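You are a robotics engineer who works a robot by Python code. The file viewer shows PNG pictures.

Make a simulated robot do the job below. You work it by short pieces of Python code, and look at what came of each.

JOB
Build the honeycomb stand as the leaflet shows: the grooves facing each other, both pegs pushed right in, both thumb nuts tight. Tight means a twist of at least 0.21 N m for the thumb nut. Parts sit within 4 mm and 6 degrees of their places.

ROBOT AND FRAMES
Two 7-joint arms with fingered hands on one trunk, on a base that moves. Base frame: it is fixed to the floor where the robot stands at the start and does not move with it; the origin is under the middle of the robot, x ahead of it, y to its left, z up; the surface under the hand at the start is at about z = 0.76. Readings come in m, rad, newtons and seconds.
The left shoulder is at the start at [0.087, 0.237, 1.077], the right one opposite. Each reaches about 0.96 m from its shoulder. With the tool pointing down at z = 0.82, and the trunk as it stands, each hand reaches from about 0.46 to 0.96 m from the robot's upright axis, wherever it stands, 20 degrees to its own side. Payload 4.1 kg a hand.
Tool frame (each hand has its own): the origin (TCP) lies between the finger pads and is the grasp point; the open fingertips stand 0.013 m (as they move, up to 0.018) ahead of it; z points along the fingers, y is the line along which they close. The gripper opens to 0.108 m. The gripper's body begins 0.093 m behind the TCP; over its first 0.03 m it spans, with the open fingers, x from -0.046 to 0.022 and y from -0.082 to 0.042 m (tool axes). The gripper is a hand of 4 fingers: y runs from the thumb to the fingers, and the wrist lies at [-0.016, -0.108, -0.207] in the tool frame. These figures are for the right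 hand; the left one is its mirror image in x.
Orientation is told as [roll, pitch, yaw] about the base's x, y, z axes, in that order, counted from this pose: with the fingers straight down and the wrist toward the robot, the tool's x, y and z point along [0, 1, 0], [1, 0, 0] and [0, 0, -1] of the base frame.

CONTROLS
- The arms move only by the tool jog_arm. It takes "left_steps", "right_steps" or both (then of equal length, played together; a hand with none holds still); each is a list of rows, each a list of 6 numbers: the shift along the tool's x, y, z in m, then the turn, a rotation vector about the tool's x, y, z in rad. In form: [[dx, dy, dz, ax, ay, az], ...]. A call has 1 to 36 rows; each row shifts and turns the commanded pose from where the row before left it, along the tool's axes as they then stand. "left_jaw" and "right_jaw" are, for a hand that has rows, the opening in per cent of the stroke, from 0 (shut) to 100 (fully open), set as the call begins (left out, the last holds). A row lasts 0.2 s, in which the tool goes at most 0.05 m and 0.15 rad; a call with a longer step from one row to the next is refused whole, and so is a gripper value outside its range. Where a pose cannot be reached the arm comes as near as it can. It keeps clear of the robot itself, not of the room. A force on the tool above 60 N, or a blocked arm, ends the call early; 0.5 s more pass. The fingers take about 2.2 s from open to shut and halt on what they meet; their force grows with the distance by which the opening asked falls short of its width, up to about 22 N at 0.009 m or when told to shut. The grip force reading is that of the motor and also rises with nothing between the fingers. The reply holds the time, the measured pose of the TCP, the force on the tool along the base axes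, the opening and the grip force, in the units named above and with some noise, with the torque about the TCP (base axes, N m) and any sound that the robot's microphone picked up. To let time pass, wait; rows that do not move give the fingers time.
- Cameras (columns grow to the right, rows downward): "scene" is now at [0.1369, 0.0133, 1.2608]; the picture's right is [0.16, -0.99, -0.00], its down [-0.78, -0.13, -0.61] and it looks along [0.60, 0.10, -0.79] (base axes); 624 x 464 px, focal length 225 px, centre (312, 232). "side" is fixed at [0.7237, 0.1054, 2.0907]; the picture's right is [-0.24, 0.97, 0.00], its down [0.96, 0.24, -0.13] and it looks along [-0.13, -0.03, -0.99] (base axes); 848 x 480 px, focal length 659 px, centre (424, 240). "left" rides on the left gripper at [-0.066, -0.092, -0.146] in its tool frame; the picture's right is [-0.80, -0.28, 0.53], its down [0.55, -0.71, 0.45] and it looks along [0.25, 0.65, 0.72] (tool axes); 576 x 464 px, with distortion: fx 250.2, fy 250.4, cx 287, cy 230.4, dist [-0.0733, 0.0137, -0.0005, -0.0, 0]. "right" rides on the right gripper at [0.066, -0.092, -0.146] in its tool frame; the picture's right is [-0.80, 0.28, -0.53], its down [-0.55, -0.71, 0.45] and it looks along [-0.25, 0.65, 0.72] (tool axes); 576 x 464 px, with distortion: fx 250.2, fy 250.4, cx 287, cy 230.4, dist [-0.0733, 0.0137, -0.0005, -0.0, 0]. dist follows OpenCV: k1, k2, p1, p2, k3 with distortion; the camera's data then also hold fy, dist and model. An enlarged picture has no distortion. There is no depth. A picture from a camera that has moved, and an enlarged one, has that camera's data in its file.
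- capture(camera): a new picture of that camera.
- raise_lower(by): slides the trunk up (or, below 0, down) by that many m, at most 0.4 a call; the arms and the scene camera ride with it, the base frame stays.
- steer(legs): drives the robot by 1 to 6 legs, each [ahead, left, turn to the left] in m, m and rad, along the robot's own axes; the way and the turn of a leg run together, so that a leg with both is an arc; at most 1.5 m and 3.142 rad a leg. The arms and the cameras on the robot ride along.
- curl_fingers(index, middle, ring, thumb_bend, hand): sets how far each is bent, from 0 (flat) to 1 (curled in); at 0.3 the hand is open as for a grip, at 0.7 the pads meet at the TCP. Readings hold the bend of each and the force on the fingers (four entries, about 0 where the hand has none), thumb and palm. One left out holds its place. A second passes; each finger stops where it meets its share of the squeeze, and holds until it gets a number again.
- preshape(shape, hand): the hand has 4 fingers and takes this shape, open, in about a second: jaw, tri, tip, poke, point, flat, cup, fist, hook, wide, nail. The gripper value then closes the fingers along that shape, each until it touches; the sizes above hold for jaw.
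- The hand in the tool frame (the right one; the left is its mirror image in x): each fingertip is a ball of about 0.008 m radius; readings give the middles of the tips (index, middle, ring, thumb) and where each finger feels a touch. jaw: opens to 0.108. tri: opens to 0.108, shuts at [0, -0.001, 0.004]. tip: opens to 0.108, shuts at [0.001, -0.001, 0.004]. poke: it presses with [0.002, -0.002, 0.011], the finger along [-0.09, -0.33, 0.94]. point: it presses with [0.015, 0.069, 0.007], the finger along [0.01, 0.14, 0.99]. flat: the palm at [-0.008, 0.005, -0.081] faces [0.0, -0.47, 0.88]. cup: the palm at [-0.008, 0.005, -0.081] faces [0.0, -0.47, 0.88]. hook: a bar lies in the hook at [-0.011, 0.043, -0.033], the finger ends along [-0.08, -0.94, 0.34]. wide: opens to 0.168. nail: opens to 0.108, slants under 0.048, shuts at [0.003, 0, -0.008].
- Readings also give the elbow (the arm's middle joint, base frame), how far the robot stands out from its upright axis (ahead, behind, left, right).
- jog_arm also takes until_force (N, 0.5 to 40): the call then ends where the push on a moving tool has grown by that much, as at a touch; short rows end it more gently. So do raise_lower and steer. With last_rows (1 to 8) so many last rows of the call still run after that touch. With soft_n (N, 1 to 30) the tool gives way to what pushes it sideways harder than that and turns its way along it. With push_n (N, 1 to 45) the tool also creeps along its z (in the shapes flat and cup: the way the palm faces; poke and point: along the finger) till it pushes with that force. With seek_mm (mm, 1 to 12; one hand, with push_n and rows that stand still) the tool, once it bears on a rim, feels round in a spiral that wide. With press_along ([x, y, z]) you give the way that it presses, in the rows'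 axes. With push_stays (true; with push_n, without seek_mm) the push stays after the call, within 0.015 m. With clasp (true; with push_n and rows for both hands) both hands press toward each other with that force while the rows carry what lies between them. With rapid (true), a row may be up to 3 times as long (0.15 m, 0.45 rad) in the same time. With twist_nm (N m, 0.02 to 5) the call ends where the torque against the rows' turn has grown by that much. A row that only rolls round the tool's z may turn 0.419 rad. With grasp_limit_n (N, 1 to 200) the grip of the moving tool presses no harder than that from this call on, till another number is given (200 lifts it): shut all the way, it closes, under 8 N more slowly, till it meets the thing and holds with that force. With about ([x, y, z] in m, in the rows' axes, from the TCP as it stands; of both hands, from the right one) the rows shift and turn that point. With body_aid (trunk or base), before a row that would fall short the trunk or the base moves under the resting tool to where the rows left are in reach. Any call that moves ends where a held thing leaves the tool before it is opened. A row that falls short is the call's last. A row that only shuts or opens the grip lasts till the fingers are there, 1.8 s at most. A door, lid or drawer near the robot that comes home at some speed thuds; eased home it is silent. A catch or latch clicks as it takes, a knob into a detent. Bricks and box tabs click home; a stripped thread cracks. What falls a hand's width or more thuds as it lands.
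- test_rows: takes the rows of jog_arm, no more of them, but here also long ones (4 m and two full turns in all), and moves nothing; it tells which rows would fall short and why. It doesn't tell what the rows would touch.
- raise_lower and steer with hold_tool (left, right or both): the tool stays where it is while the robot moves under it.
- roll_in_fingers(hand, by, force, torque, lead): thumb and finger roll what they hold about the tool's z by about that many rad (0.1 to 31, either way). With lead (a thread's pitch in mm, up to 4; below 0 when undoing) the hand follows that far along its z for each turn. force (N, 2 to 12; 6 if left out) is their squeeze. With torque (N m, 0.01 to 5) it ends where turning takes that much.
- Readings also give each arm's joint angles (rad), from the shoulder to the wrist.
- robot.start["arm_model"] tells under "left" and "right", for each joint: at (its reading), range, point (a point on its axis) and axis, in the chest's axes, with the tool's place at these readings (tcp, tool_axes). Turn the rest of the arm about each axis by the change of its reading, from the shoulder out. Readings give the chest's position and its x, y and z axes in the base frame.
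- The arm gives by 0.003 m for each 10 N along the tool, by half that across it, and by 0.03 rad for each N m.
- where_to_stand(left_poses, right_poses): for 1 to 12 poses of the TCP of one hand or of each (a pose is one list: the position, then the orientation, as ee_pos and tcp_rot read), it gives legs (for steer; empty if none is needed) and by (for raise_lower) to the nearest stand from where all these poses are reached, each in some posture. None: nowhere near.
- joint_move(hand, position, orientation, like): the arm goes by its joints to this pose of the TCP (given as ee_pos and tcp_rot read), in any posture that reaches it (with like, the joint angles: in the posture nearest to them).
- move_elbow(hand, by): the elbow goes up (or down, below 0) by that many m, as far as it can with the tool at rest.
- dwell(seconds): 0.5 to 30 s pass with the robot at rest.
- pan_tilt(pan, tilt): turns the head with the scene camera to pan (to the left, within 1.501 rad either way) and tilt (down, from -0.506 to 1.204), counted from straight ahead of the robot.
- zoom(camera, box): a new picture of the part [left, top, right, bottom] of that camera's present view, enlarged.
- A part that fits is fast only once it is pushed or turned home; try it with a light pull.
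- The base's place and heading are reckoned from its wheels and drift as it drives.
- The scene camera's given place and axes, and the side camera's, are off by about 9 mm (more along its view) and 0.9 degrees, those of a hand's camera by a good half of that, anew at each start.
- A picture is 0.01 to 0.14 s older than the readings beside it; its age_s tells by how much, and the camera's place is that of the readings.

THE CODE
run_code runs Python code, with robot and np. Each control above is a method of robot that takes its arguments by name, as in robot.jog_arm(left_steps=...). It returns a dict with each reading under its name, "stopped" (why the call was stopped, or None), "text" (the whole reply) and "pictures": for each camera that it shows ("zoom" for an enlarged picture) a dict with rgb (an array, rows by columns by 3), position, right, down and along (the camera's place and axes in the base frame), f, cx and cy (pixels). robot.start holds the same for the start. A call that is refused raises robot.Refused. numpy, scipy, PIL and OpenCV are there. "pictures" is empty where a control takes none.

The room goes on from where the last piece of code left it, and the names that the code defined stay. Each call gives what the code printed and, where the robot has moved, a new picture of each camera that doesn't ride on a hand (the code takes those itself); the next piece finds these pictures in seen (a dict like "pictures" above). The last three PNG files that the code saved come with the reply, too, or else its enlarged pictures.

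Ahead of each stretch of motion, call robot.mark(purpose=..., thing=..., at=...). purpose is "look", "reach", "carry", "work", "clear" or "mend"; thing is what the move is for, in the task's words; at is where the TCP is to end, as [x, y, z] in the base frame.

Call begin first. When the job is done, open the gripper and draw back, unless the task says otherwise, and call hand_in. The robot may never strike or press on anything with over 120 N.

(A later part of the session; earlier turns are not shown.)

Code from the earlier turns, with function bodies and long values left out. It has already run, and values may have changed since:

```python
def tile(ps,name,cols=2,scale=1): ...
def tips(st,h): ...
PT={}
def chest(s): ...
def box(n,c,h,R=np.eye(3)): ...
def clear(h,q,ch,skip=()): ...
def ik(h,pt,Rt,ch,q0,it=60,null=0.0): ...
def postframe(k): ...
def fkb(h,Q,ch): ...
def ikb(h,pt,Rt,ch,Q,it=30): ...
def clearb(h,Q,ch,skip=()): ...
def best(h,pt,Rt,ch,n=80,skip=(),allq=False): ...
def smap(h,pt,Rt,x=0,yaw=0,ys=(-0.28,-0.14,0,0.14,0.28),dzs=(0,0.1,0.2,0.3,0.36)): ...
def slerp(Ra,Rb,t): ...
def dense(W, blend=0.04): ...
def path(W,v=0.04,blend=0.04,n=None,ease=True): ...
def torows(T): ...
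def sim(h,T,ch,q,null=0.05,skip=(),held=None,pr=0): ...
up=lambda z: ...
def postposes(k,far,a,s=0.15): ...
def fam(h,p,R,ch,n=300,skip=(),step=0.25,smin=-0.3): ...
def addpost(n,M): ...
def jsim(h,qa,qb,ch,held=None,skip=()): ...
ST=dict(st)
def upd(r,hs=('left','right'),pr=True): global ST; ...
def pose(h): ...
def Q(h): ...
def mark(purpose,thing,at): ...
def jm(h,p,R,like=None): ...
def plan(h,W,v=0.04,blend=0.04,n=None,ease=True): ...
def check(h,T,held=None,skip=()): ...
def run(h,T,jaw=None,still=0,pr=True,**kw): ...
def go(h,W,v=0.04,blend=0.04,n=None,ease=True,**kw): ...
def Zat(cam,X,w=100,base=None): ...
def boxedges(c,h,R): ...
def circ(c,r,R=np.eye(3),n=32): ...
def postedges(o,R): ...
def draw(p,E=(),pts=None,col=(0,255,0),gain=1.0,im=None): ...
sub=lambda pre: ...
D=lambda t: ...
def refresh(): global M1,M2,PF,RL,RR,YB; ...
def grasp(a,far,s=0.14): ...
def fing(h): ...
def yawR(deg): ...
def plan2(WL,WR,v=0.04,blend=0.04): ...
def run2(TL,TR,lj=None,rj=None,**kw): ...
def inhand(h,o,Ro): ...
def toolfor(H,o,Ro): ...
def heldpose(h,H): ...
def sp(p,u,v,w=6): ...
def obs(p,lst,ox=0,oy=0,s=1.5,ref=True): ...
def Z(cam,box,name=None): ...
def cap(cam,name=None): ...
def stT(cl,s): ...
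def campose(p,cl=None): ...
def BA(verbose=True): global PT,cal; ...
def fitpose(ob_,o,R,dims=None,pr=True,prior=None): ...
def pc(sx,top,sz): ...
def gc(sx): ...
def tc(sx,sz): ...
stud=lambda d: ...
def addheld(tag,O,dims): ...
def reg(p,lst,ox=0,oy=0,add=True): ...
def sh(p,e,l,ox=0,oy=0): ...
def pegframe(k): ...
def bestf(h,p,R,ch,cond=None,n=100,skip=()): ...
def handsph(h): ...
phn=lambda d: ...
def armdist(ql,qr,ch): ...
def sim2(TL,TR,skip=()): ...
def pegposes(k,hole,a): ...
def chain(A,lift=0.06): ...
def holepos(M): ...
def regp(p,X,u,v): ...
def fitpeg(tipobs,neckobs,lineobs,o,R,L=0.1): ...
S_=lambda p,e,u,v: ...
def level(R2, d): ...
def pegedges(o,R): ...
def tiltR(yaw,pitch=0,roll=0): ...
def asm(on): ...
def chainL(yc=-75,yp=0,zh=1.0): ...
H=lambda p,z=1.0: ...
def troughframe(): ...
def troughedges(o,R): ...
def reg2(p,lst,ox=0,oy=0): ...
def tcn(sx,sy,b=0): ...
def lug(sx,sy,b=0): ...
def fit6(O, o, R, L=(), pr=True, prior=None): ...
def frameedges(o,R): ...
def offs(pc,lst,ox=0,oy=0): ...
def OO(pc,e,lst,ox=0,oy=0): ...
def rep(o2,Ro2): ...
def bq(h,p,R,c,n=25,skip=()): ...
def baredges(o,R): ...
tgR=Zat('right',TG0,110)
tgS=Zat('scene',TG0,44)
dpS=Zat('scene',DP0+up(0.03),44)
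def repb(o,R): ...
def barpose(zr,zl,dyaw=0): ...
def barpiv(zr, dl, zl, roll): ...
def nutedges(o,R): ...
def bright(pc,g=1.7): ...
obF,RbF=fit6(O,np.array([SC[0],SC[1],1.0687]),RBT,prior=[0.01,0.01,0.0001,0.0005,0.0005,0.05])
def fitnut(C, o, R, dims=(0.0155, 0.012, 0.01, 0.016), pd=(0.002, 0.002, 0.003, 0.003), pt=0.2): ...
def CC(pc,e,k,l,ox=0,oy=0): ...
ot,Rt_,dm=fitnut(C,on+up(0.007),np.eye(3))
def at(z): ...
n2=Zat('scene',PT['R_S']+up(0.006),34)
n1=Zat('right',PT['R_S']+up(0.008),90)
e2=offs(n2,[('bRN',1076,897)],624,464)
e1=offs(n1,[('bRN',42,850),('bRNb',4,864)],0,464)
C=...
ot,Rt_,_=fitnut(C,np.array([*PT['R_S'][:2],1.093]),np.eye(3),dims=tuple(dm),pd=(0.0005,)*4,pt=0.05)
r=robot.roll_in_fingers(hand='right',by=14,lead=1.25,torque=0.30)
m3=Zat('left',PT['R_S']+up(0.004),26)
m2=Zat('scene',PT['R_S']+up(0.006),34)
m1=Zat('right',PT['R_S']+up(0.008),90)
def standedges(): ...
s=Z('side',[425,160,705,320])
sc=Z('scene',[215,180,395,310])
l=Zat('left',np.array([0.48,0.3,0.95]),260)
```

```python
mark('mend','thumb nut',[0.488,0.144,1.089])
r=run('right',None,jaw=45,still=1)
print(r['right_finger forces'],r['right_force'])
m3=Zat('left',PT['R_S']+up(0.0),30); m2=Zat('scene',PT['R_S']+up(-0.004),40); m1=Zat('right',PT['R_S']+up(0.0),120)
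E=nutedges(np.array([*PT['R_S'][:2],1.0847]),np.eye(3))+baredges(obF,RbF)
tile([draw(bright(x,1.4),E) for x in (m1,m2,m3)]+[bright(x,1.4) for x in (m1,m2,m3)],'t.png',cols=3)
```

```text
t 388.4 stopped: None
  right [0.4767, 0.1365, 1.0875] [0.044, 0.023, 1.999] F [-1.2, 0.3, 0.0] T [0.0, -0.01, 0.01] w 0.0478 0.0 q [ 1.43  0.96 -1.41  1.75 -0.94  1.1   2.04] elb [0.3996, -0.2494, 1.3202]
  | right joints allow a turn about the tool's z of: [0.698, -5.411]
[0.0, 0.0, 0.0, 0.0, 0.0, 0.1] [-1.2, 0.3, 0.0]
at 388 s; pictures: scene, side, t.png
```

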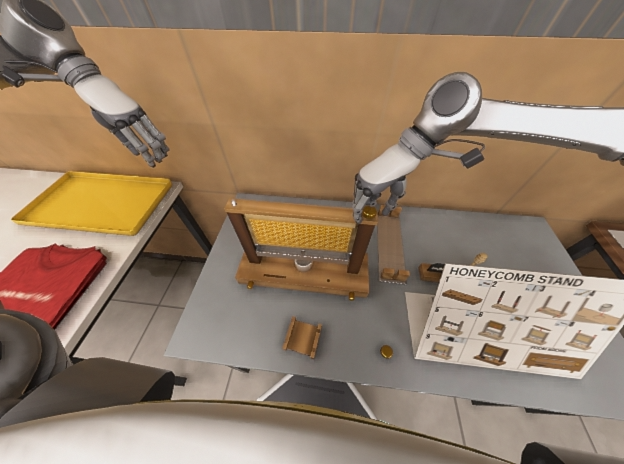

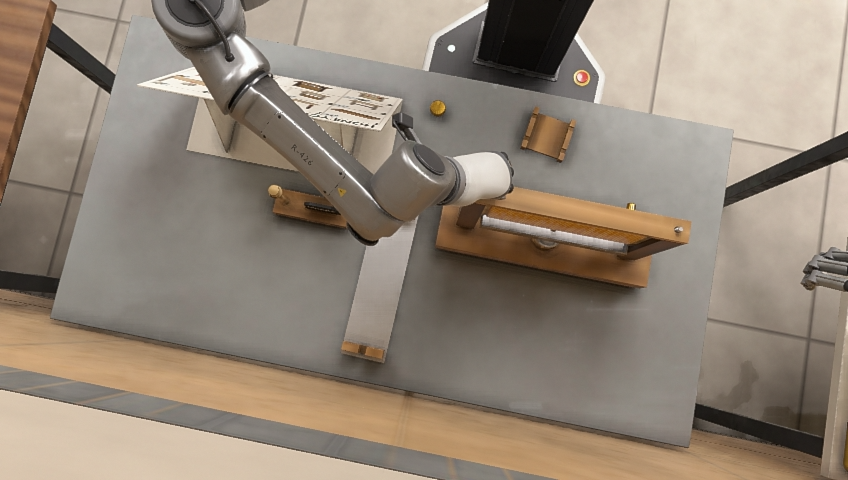

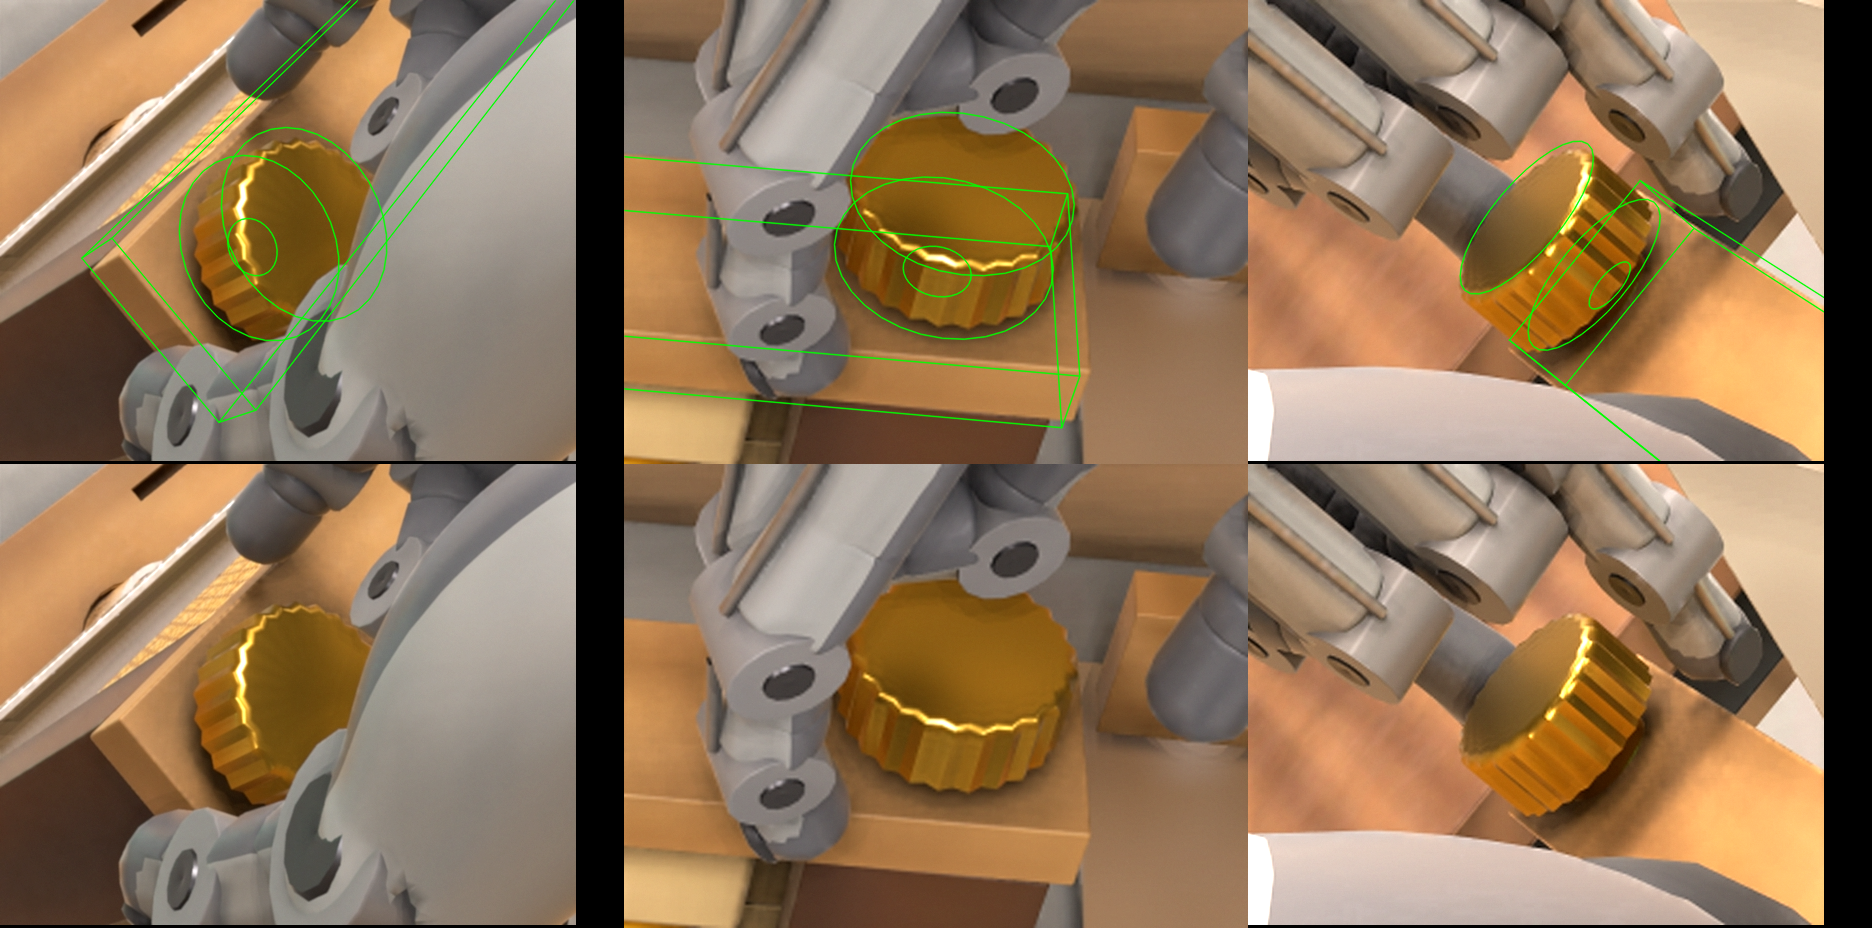

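```python
p,R=pose('right')
R1=yawR(155); p1=np.array([0.4868,0.1430,1.0905])
T=plan('right',[(p+np.array([0.005,0.003,0.004]),yawR(122)),(p1,R1)],v=0.02,blend=0.003); print(len(T))
r=run('right',T)
r=robot.preshape(shape='tri',hand='right'); upd(r,('right',))
r=run('right',None,jaw=40,still=1)
print(r['right_finger forces'],r['right_fingertips']); print(tips(ST,'right'))
m3=Zat('left',PT['R_S']+up(0.0),34); m2=Zat('scene',PT['R_S']+up(0.0),44); m1=Zat('right',PT['R_S']+up(0.0),130)
E=nutedges(np.array([*PT['R_S'][:2],1.0847]),np.eye(3))
for t in tips(ST,'right')[[0,1,3]]: E+=list(circ(t,0.008))
tile([draw(bright(x,1.4),E) for x in (m1,m2,m3)]+[bright(x,1.4) for x in (m1,m2,m3)],'t.png',cols=3)
```

```text
15
t 391.6 stopped: None
  right [0.4867, 0.1418, 1.0916] [0.0, -0.007, 2.7] F [0.3, 0.4, 0.3] T [0.0, 0.04, -0.01] w 0.0483 0.1 q [ 1.45  0.77 -1.38  1.52 -0.89  1.53  1.41] elb [0.4324, -0.187, 1.3031]
  | right joints allow a turn about the tool's z of: [1.396, -4.538]
t 392.5 stopped: None
  right [0.4866, 0.1417, 1.0915] [0.0, -0.007, 2.7] F [-0.7, 0.2, -0.5] T [0.0, 0.0, 0.0] w 0.1027 0.1 q [ 1.45  0.77 -1.38  1.52 -0.89  1.53  1.41] elb [0.4324, -0.187, 1.3031]
t 394.4 stopped: None
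  right [0.4867, 0.1418, 1.0915] [0.002, -0.007, 2.7] F [-0.3, -0.3, -0.6] T [-0.02, -0.01, 0.0] w 0.0445 0.0 q [ 1.45  0.77 -1.38  1.52 -0.89  1.53  1.41] elb [0.4324, -0.187, 1.3031]
  | right joints allow a turn about the tool's z of: [1.396, -4.538]
[0.1, 0.0, 0.0, 0.0, 0.0, 0.1] [[0.009, 0.0287, 0.0038], [-0.0089, 0.0282, 0.0038], [-0.027, -0.0081, -0.0593], [-0.0016, -0.03, 0.0037]]
[[0.4569 0.1459 1.0879]
 [0.465  0.1619 1.0879]
 [0.506  0.1627 1.1507]
 [0.5145 0.1304 1.0876]]
at 394 s; pictures: scene, side, t.png
```

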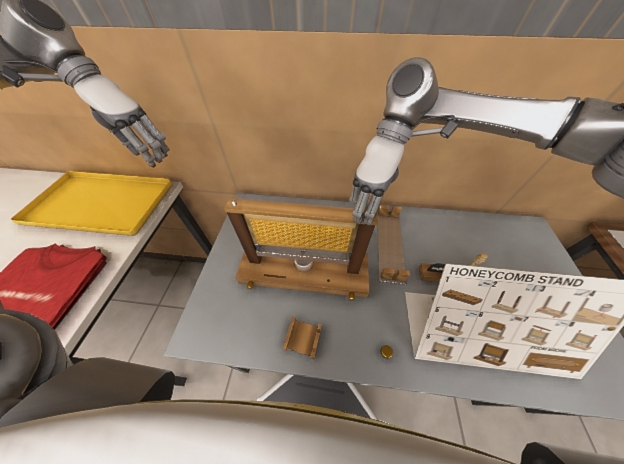

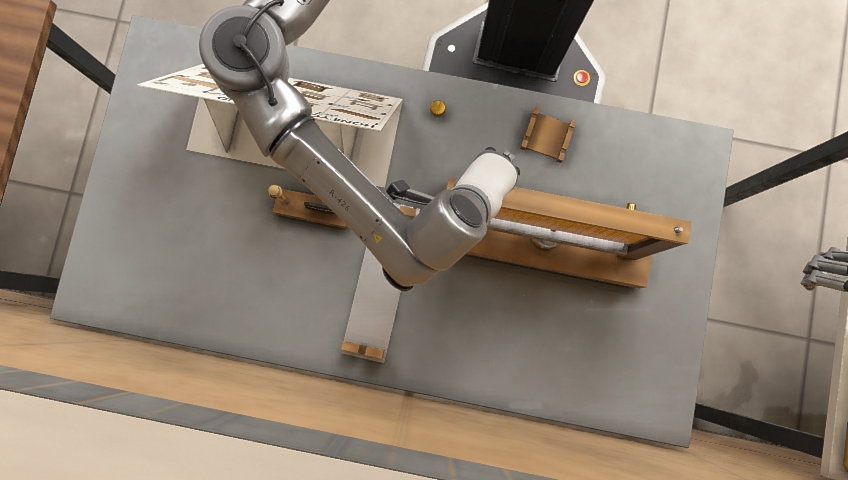

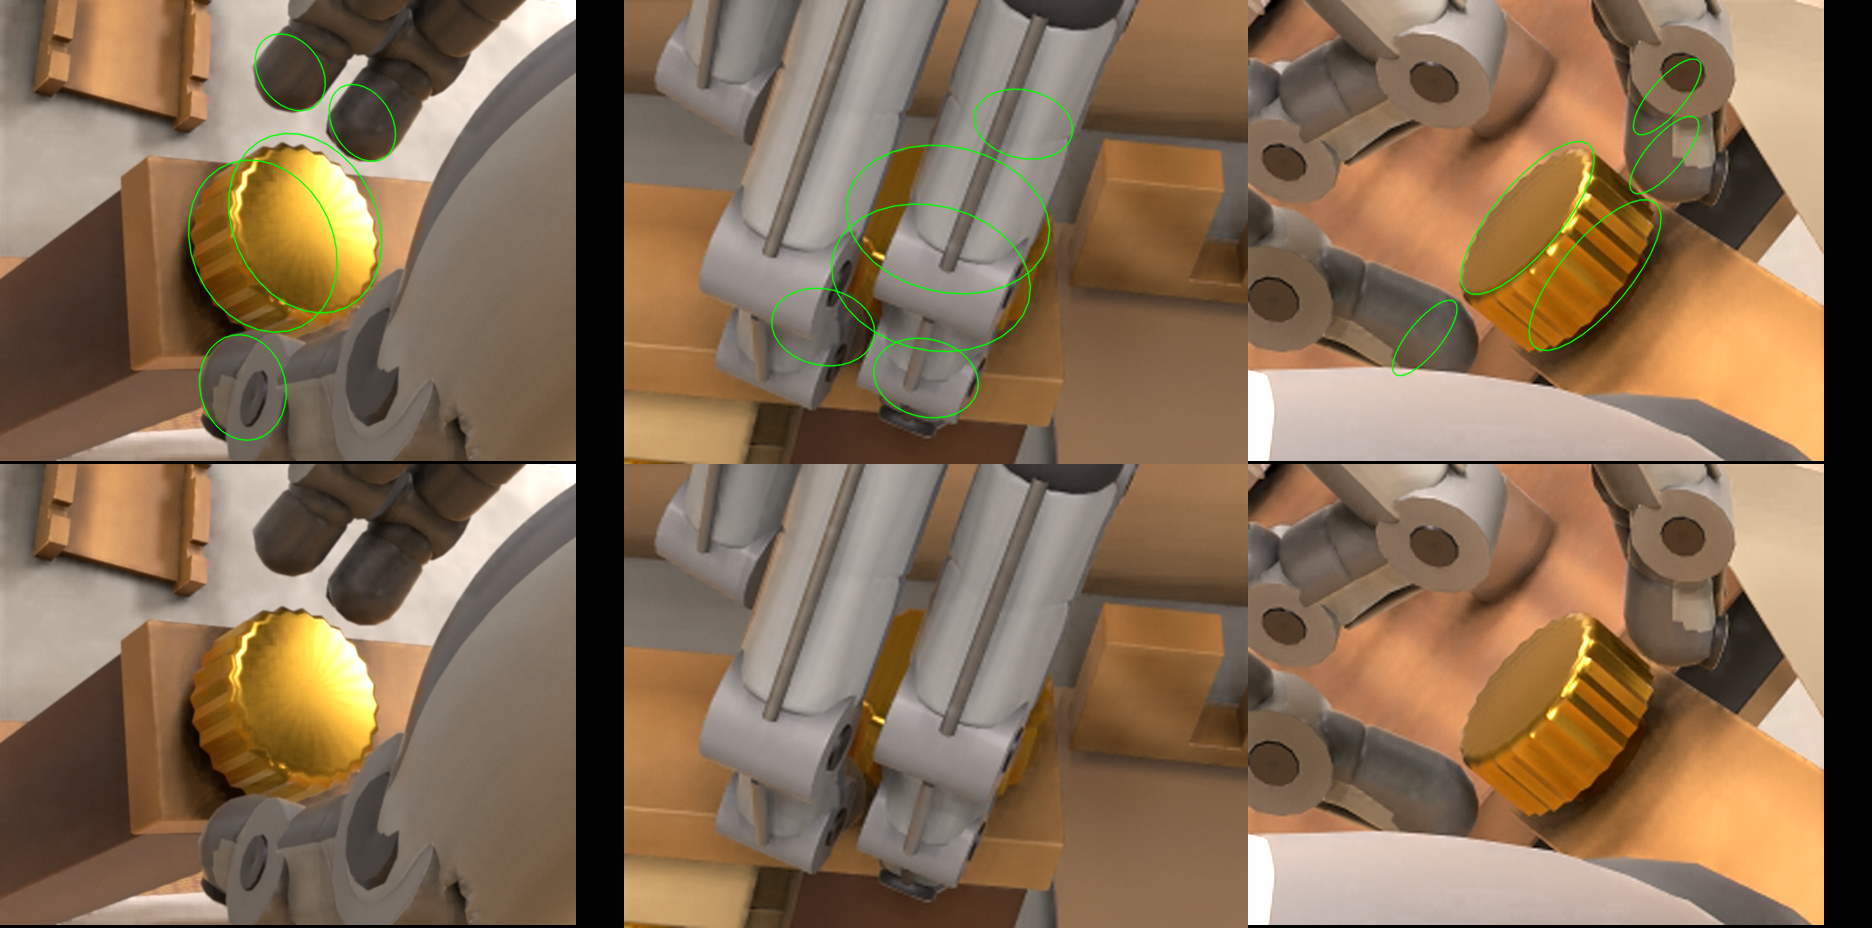

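```python
p,R=pose('right')
mark('work','thumb nut',p+up(-0.002))
r=run('right',[(p,R),(p+R@np.array([-0.0012,-0.0004,0.002]),R)],jaw=0,still=1)
r=run('right',None,still=3)
print(r['right_finger forces'],r.get('right_touch'),r['right_fingertips'],r.get('right_mean force'),r['right_ft_torque'])
m3=Zat('left',PT['R_S']+up(0.0),34); m1=Zat('right',PT['R_S']+up(0.0),130)
E=nutedges(np.array([*PT['R_S'][:2],1.0847]),np.eye(3))
tile([draw(bright(x,1.2),E) for x in (m1,m3)],'t.png',cols=2)
```

```text
t 395.3 stopped: None
  right [0.4872, 0.1425, 1.0887] [0.002, -0.007, 2.7] F [1.1, -0.8, 0.5] T [-0.04, -0.01, -0.03] w 0.0324 0.1 q [ 1.45  0.77 -1.38  1.52 -0.89  1.52  1.41] elb [0.4329, -0.1864, 1.2994]
  | right joints allow a turn about the tool's z of: [1.396, -4.538]
t 396.5 stopped: None
  right [0.4871, 0.1426, 1.0887] [0.002, -0.007, 2.7] F [-0.8, 0.4, -0.2] T [-0.01, -0.04, 0.07] w 0.025 19.0 q [ 1.45  0.77 -1.38  1.52 -0.89  1.52  1.41] elb [0.4329, -0.1864, 1.2994]
  | right joints allow a turn about the tool's z of: [1.396, -4.538]
[6.0, 5.7, 0.0, 0.0, 12.5, 0.0] [[0.0081, 0.0115, 0.004], [-0.0084, 0.0137, 0.0045], None, [0.0005, -0.0166, 0.0034]] [[0.0091, 0.0173, 0.0047], [-0.0096, 0.0182, 0.004], [-0.0269, -0.0071, -0.0643], [-0.0013, -0.0226, 0.0029]] [-0.38, 0.47, 0.44] [-0.01, -0.04, 0.07]
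at 396 s; pictures: scene, side, t.png
```

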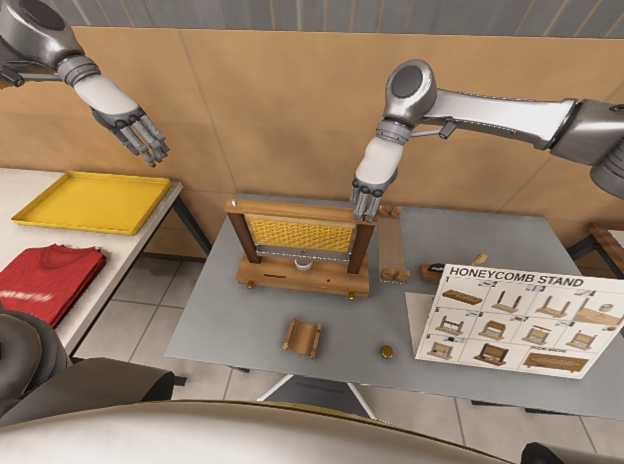

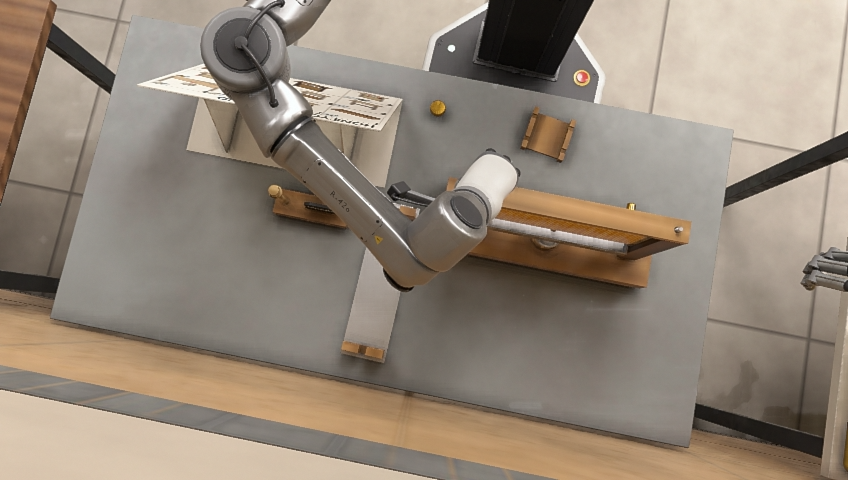

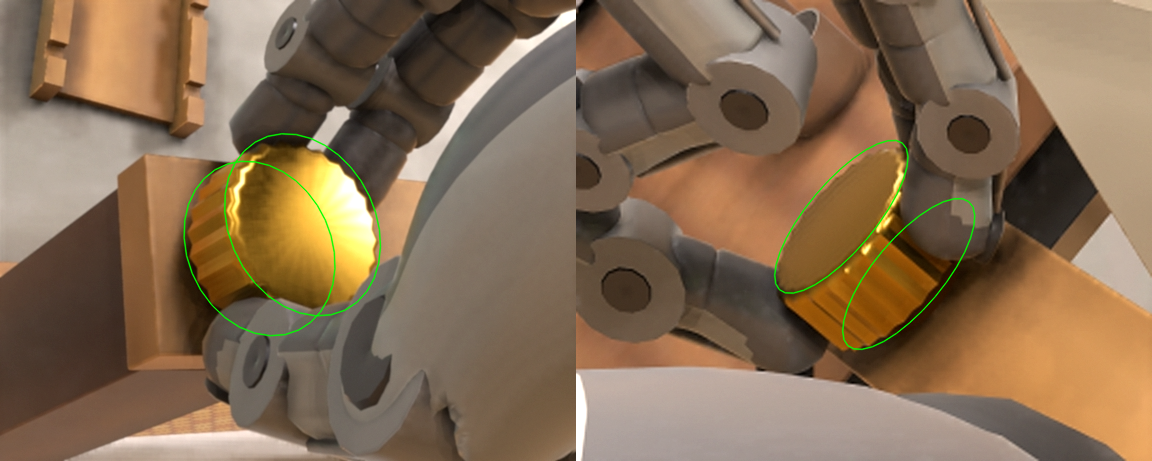

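```python
p0,R0_=pose('right')
r=robot.jog_arm(right_steps=[[0,0,0,0,0,0.05]]*16,about=[0,-0.0015,0.0035],twist_nm=0.28); upd(r,('right',))
print(r['right_finger forces'],r.get('right_touch'),r['right_fingertips'],r['right_ft_torque'],r['right_force'])
print([l for l in r['text'].split('\n') if not l.startswith(('left','right','trunk','robot','chest','head','stands'))])
n3=Zat('left',PT['R_S']+up(0.0),34); n1=Zat('right',PT['R_S']+up(0.0),130)
tile([draw(bright(x,1.2),E) for x in (m1,m3,n1,n3)],'t.png',cols=2)
c=robot.capture(camera='left'); print(c.keys())
```

```text
t 401.8 stopped: stopped in row 12 (right hand): the torque grew by the amount asked; the commanded pose is now the measured one
  right [0.4869, 0.1426, 1.0888] [0.003, -0.002, 2.147] F [-1.6, -0.6, 0.2] T [0.01, 0.01, 0.21] w 0.0213 21.9 q [ 1.41  0.92 -1.38  1.68 -0.92  1.18  1.87] elb [0.4101, -0.2382, 1.3077]
  | right joints allow a turn about the tool's z of: [0.873, -5.236] | stopped in row 12 (right hand): the torque grew by the amount asked; the commanded pose is now the measured one
[13.2, 14.0, 0.0, 0.0, 19.8, 0.0] [[0.0066, 0.0112, 0.004], [-0.0067, 0.0144, 0.0039], None, [-0.0013, -0.0172, 0.003]] [[0.0106, 0.014, 0.004], [-0.0079, 0.018, 0.004], [-0.0269, -0.0044, -0.0706], [-0.001, -0.0223, 0.0035]] [0.01, 0.01, 0.21] [-1.6, -0.6, 0.2]
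['time: 401.8', 'stopped in row 12 (right hand): the torque grew by the amount asked; the commanded pose is now the measured one']
dict_keys(['stopped', 'text', 'taken', 'pictures'])
at 402 s; pictures: scene, side, t.png
```

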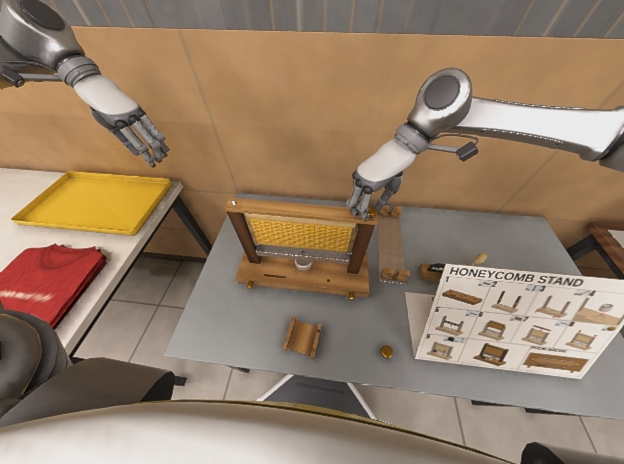

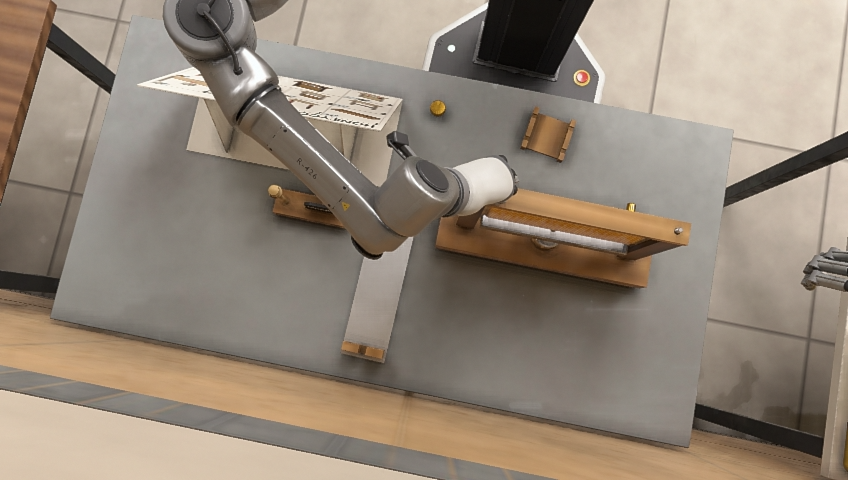

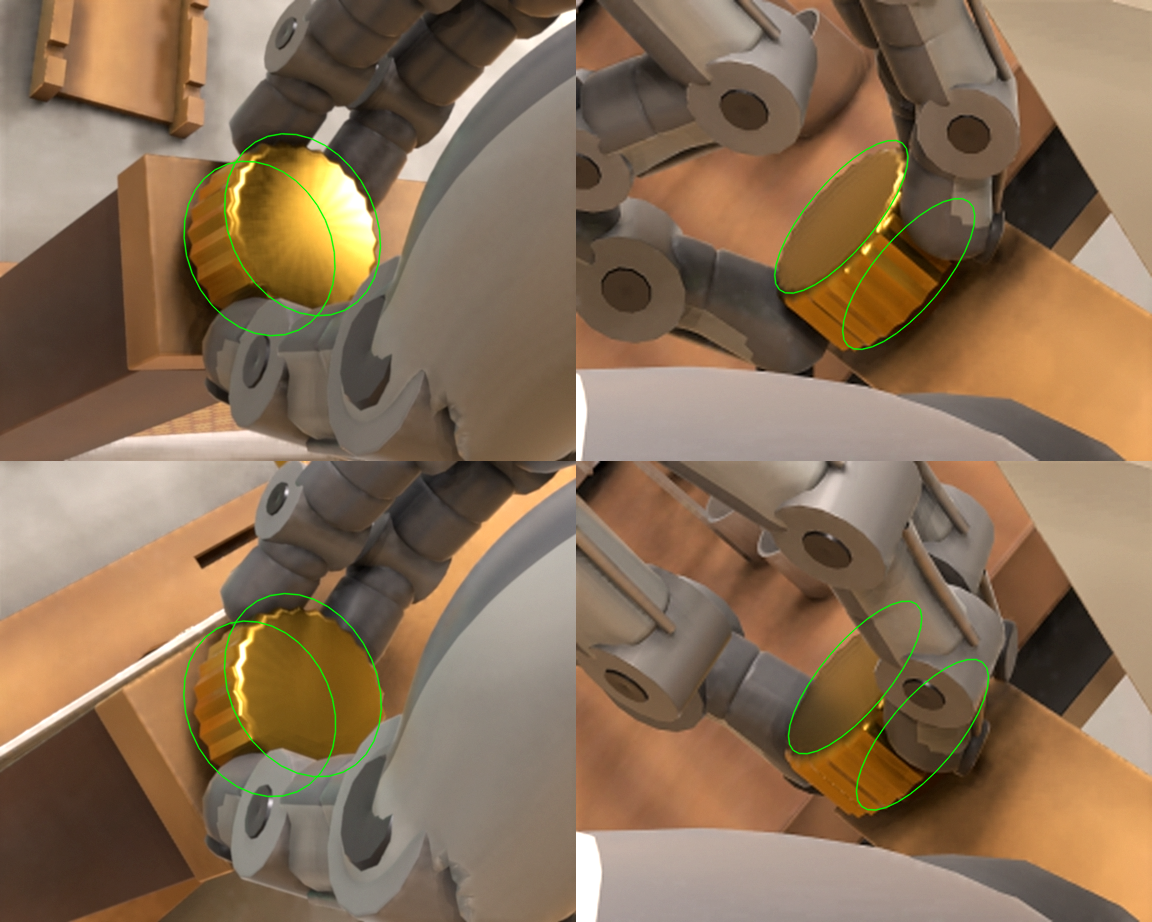

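```python
r=robot.jog_arm(right_steps=[[0,0,0,0,0,0.03]]*7,about=[0,-0.0015,0.0035],twist_nm=0.13); upd(r,('right',))
print(r['right_finger forces'],r.get('right_touch'),r['right_fingertips'],r['right_ft_torque'],r['right_force'])
print([l for l in r['text'].split('\n') if not l.startswith(('left','right','trunk','robot','chest','head','stands'))])
r=robot.dwell(seconds=0.5); upd(r,('right',)); print([l for l in r['text'].split('\n') if l.startswith('right') and ('torque' in l or 'force' in l)])
n3=Zat('left',PT['R_S']+up(0.0),34); n1=Zat('right',PT['R_S']+up(0.0),130)
tile([draw(bright(x,1.2),E) for x in (n1,n3)],'t.png',cols=2)
```

```text
t 403.1 stopped: stopped in row 4 (right hand): the torque grew by the amount asked; the commanded pose is now the measured one
  right [0.4873, 0.1413, 1.0886] [0.002, -0.001, 2.082] F [-0.7, 0.2, -0.8] T [0.02, 0.0, 0.29] w 0.0212 22.3 q [ 1.41  0.94 -1.38  1.71 -0.93  1.13  1.93] elb [0.4022, -0.2425, 1.3108]
  | right joints allow a turn about the tool's z of: [0.873, -5.236] | stopped in row 4 (right hand): the torque grew by the amount asked; the commanded pose is now the measured one
[13.3, 13.4, 0.0, 0.0, 19.9, 0.0] [[0.0067, 0.0107, 0.0045], [-0.0067, 0.0148, 0.0041], None, [-0.0004, -0.0171, 0.0033]] [[0.0106, 0.014, 0.004], [-0.0079, 0.018, 0.004], [-0.0269, -0.0044, -0.0706], [-0.001, -0.0223, 0.0035]] [0.02, 0.0, 0.29] [-0.7, 0.2, -0.8]
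['time: 403.1', 'stopped in row 4 (right hand): the torque grew by the amount asked; the commanded pose is now the measured one']
t 403.6 stopped: None
  right [0.4871, 0.1413, 1.0886] [0.005, -0.001, 2.078] F [-0.7, -0.2, 0.8] T [0.02, 0.01, 0.27] w 0.0212 22.1 q [ 1.41  0.94 -1.38  1.71 -0.93  1.13  1.93] elb [0.4022, -0.2425, 1.3108]
['right_force: [-0.7, -0.2, 0.8]', 'right_mean force: [-1.1, 0.23, -0.05]', 'right_ft_torque: [0.02, 0.01, 0.27]', 'right_grasp_force: 22.1', 'right_finger forces: [13.5, 13.5, 0.0, 0.1, 19.8, 0.0]']
at 404 s; pictures: scene, side, t.png
```

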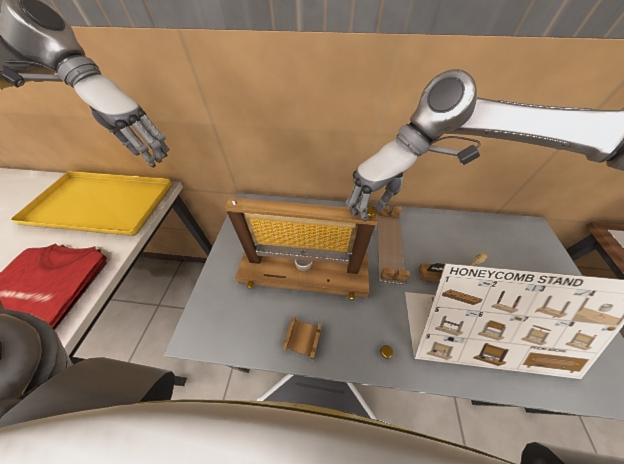

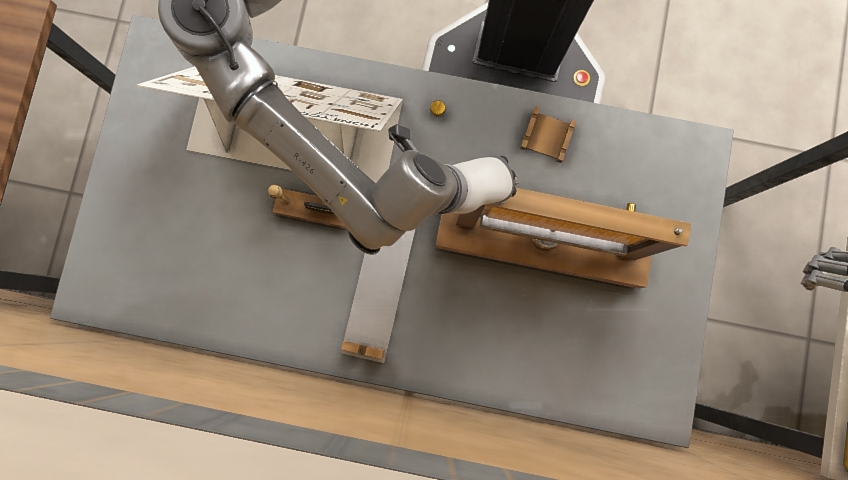

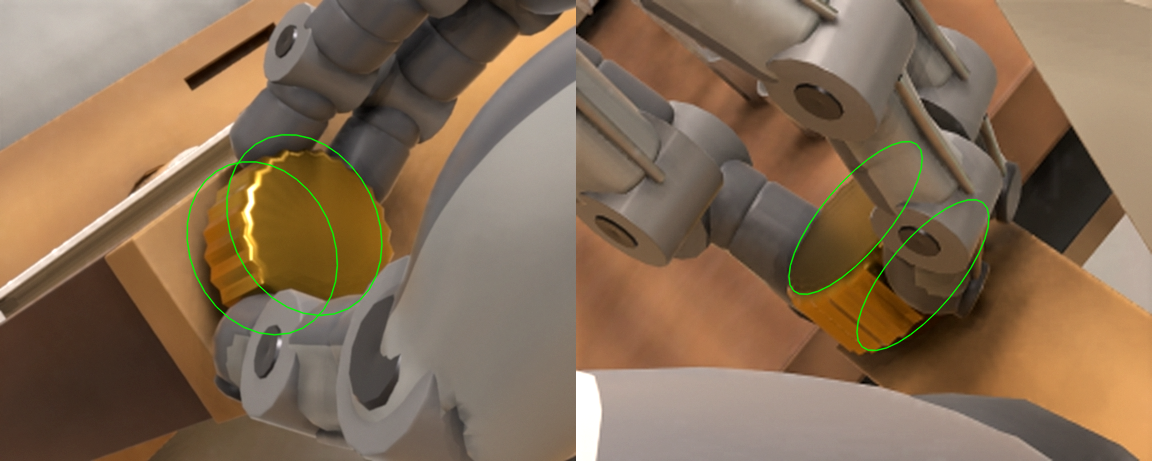

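```python
ch=chest(ST)
box('nutR',[0.4874,0.1435,1.083],[0.016,0.016,0.009])
N2=np.array([0.2677,0.0352,0.7765])
for a_ in (-80,-95,-110,-125,-140):
    print('nut2 L',a_); fam('left',N2,yawR(a_),ch,n=200,smin=0.2)
qL=Q('left'); print(qL)
SLp=np.array([0.4765,0.4632,1.095])
qs,ok=ik('left',SLp,yawR(-110),ch,qL); print(qs.round(2))
for sgn in (1,-1):
    T=[(SLp,yawR(-110+sgn*8*i)) for i in range(0,30)]
    q=qs.copy(); out=[]
    for i,(pp,RR_) in enumerate(T):
        q,ok=ik('left',pp,RR_,ch,q,30,0)
        if i%3==0: print(-110+sgn*8*i,ok,q.round(2),clear('left',q,ch,('postLs','topbar'))[0].round(3))
        if not ok: break
```

```text
nut2 L -80
   0.22 [ 0.84  0.25 -1.48  1.84 -2.58  0.96 -2.71] elb [0.36 0.46 1.03] 0.022 ('comb', 5)
   0.21 [ 0.84  0.26 -1.82  2.    0.2  -0.97  0.86] elb [0.36 0.47 1.02] 0.021 ('body', 14)
nut2 L -95
   0.36 [ 0.77  0.28 -1.68  1.99  0.46 -0.92  0.38] elb [0.34 0.48 1.01] 0.036 ('body', 14)
   0.35 [ 0.25  0.1  -0.92  1.77 -2.51  1.29  2.52] elb [0.18 0.45 0.91] 0.035 ('body', 5)
   0.28 [ 0.35  0.17 -1.32  1.99  0.47 -1.23 -0.12] elb [0.21 0.46 0.92] 0.028 ('body', 14)
   0.25 [ 1.45  0.08 -1.96  1.78 -2.57  0.48 -2.17] elb [0.44 0.34 1.21] 0.025 ('topbar', 8)
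nut2 L -110
   0.38 [ 0.67  0.25 -1.51  1.97  0.75 -1.03 -0.14] elb [0.31 0.47 0.98] 0.038 ('leaf', 21)
   0.27 [ 1.6  -0.01 -2.09  1.67 -2.4   0.17 -2.37] elb [0.44 0.29 1.25] 0.027 ('nutR', 9)
   0.26 [ 0.29  0.06 -0.89  1.67 -2.37  1.38  2.24] elb [0.19 0.43 0.91] 0.026 ('comb', 14)
nut2 L -125
   0.4 [ 0.77  0.22 -1.5   1.92  1.   -1.03 -0.43] elb [0.34 0.46 1.  ] 0.04 ('leaf', 21)
   0.25 [ 1.76 -0.15 -2.19  1.6  -2.56 -0.08 -2.24] elb [0.41 0.24 1.29] 0.04 ('leaf', 21)
   0.21 [ 1.79 -0.16 -2.2   1.82  2.65  0.15 -1.14] elb [0.41 0.23 1.3 ] 0.04 ('leaf', 21)
nut2 L -140
   0.43 [ 0.68  0.14 -1.35  1.83  1.15 -1.28 -0.81] elb [0.32 0.43 0.98] 0.043 ('leaf', 21)
   0.32 [ 1.69 -0.08 -2.17  1.82  2.01 -0.07 -0.82] elb [0.43 0.27 1.27] 0.043 ('leaf', 21)
   0.27 [ 1.45  0.08 -2.03  1.85  1.5  -0.34 -0.52] elb [0.44 0.34 1.21] 0.027 ('topbar', 7)
   0.24 [ 1.65 -0.05 -2.32  1.79  0.86  0.08  0.25] elb [0.43 0.28 1.26] 0.034 ('comb', 9)
[ 1.213  1.529 -1.271  1.232 -0.763  1.73   1.22 ]
[ 1.19  1.41 -1.28  1.77 -0.84  1.26  1.67]
-110 True [ 1.19  1.41 -1.28  1.77 -0.84  1.26  1.67] 0.077
-86 True [ 1.18  1.52 -1.3   1.9  -0.89  0.98  2.02] 0.077
-62 True [ 1.23  1.62 -1.36  2.03 -1.1   0.74  2.52] 0.077
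-38 False [ 1.61  1.69 -1.81  2.09 -1.26  0.55  2.97] 0.078
-110 True [ 1.19  1.41 -1.28  1.77 -0.84  1.26  1.67] 0.077
-134 True [ 1.24  1.29 -1.29  1.66 -0.87  1.53  1.37] 0.077
-158 True [ 1.29  1.18 -1.3   1.6  -0.95  1.75  1.08] 0.077
-182 True [ 1.34  1.1  -1.32  1.6  -1.07  1.93  0.79] 0.077
-206 True [ 1.48  1.07 -1.48  1.65 -1.17  1.97  0.44] 0.077
-230 True [ 1.57  1.05 -1.55  1.75 -1.33  1.98  0.12] 0.077
-254 True [ 1.62  1.06 -1.56  1.89 -1.51  1.97 -0.18] 0.077
-278 True [ 1.65  1.11 -1.55  2.04 -1.69  1.9  -0.5 ] 0.077
-302 True [ 1.66  1.2  -1.55  2.19 -1.86  1.77 -0.83] 0.077
-326 True [ 1.66  1.33 -1.54  2.3  -1.99  1.55 -1.2 ] 0.077
at 404 s; pictures: none, as the robot has not moved
```

```python
qR=Q('right'); pR,RR=pose('right')
qa,o=sim('right',path([(pR,RR),(pR+up(0.03),RR),(np.array([0.44,0.12,1.14]),yawR(105))]),ch,qR,null=0,skip=('topbar','nutR','postRs')); print(qa.round(2),o)
for yw in (55,65,75):
  for seed in ([0.92,1.07,-2.27,2.24,-0.64,-0.69,1.6],[0.53,1.15,-1.82,2.3,-0.34,-0.64,1.08]):
    qn,ok=ik('right',N2,yawR(yw),ch,np.array(seed))
    qh,o=sim('right',path([(N2,yawR(yw)),(N2+up(0.08),yawR(yw))]),ch,qn,null=0)
    print(yw,ok,qn.round(2),qh.round(2),o['clear'],o['margin']); print('    ',jsim('right',qa,qh,ch))
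qs,ok=ik('right',SLp,yawR(120),ch,np.array([1.7,0.1,-1.8,1.0,-0.5,1.3,1.5])); print(ok,qs.round(2))
for sgn in (1,-1):
    T=[(SLp,yawR(120+sgn*8*i)) for i in range(0,20)]
    q=qs.copy(); out=[]
    for i,(pp,RR_) in enumerate(T):
        q,ok=ik('right',pp,RR_,ch,q,30,0)
        if i%3==0 or not ok: print(120+sgn*8*i,ok,q.round(2),clear('right',q,ch,('postLs','topbar')))
        if not ok: break
```

```text
[ 1.47  1.13 -1.36  1.95 -0.96  0.99  2.25] {'n': 6, 'bad': [], 'clear': (0.071, 'postR', 21, 0), 'margin': 0.56, 'held': (9,)}
55 True [ 0.89  1.06 -2.26  2.26 -0.63 -0.77  1.62] [ 1.03  1.17 -2.33  2.49 -0.53 -0.84  1.53] (0.03, 'body', 16, 5) 0.02
     {'clear': (0.002, 'leaf', 14, np.float64(0.54)), 'dev': np.float64(0.079), 'lo': array([0.27, 0.04, 0.86]), 'hi': array([0.44, 0.16, 1.14]), 'held': 9}
55 True [ 0.48  1.15 -1.79  2.31 -0.37 -0.71  1.13] [ 1.05  1.16 -2.35  2.49 -0.55 -0.84  1.56] (0.03, 'body', 16, 0) 0.02
     {'clear': (0.002, 'leaf', 14, np.float64(0.54)), 'dev': np.float64(0.079), 'lo': array([0.27, 0.04, 0.86]), 'hi': array([0.44, 0.16, 1.14]), 'held': 9}
65 True [ 0.96  1.07 -2.29  2.22 -0.65 -0.62  1.57] [ 1.13  1.17 -2.39  2.45 -0.55 -0.67  1.48] (0.036, 'leaf', 20, 0) 0.06
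     {'clear': (0.002, 'leaf', 14, np.float64(0.54)), 'dev': np.float64(0.07), 'lo': array([0.27, 0.04, 0.86]), 'hi': array([0.44, 0.15, 1.14]), 'held': 9}
65 True [ 0.59  1.16 -1.86  2.3  -0.31 -0.59  1.02] [ 0.98  1.23 -2.22  2.48 -0.42 -0.66  1.28] (0.036, 'leaf', 20, 0) 0.03
     {'clear': (0.005, 'leaf', 14, np.float64(0.54)), 'dev': np.float64(0.069), 'lo': array([0.27, 0.04, 0.86]), 'hi': array([0.44, 0.15, 1.14]), 'held': 9}
75 True [ 1.02  1.06 -2.31  2.19 -0.68 -0.47  1.51] [ 1.23  1.15 -2.44  2.41 -0.58 -0.52  1.45] (0.031, 'leaf', 19, 0) 0.11
     {'clear': (-0.0, 'leaf', 14, np.float64(0.58)), 'dev': np.float64(0.063), 'lo': array([0.27, 0.04, 0.86]), 'hi': array([0.44, 0.14, 1.14]), 'held': 9}
75 True [ 0.7   1.16 -1.96  2.28 -0.24 -0.47  0.9 ] [ 0.95  1.26 -2.13  2.48 -0.23 -0.54  0.98] (0.031, 'leaf', 19, 0) 0.03
     {'clear': (0.01, 'leaf', 14, np.float64(0.54)), 'dev': np.float64(0.065), 'lo': array([0.27, 0.04, 0.86]), 'hi': array([0.44, 0.15, 1.14]), 'held': 9}
True [ 1.83  0.19 -1.75  1.15 -0.49  0.89  1.91]
120 True [ 1.83  0.19 -1.75  1.15 -0.49  0.89  1.91] (np.float64(0.07732436730806169), 'postL', 21)
144 True [ 1.8   0.05 -1.71  0.86 -0.46  1.27  1.51] (np.float64(0.07733314484625546), 'postL', 21)
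168 True [ 1.81 -0.15 -1.77  0.48 -0.45  1.68  1.1 ] (np.float64(0.07735991412608667), 'postL', 21)
184 False [ 1.89 -0.34 -2.54  0.23  0.23  1.91  0.71] (np.float64(0.07732909064560778), 'postL', 21)
120 True [ 1.83  0.19 -1.75  1.15 -0.49  0.89  1.91] (np.float64(0.07732436730806169), 'postL', 21)
96 True [ 1.95  0.26 -1.87  1.36 -0.52  0.52  2.36] (np.float64(0.07732955684264431), 'postL', 21)
72 True [ 2.2   0.22 -2.11  1.52 -0.47  0.2   2.85] (np.float64(0.07731898156783112), 'postL', 21)
48 True [ 2.5   0.06 -2.35  1.69  0.05 -0.03  2.96] (np.float64(0.07739547312611365), 'postL', 21)
24 True [ 2.76 -0.16 -2.44  1.78  0.69 -0.03  2.96] (np.float64(0.011479437596920015), 'body', 4)
8 False [ 2.88 -0.27 -2.49  1.82  1.04  0.03  2.96] (np.float64(-0.03037468879589124), 'body', 4)
at 404 s; pictures: none, as the robot has not moved
```

```python
tS=Z('side',[296,190,356,230]); dS=Z('side',[258,178,306,222]); tL=Zat('left',np.array([0.537,-0.17,0.83]),50)
tile([tS,dS],'t.png'); tile([bright(tgR,2.0),bright(tgS,2.2),dpS,tL],'t2.png')
```

```text
at 404 s; pictures: t.png, t2.png
```

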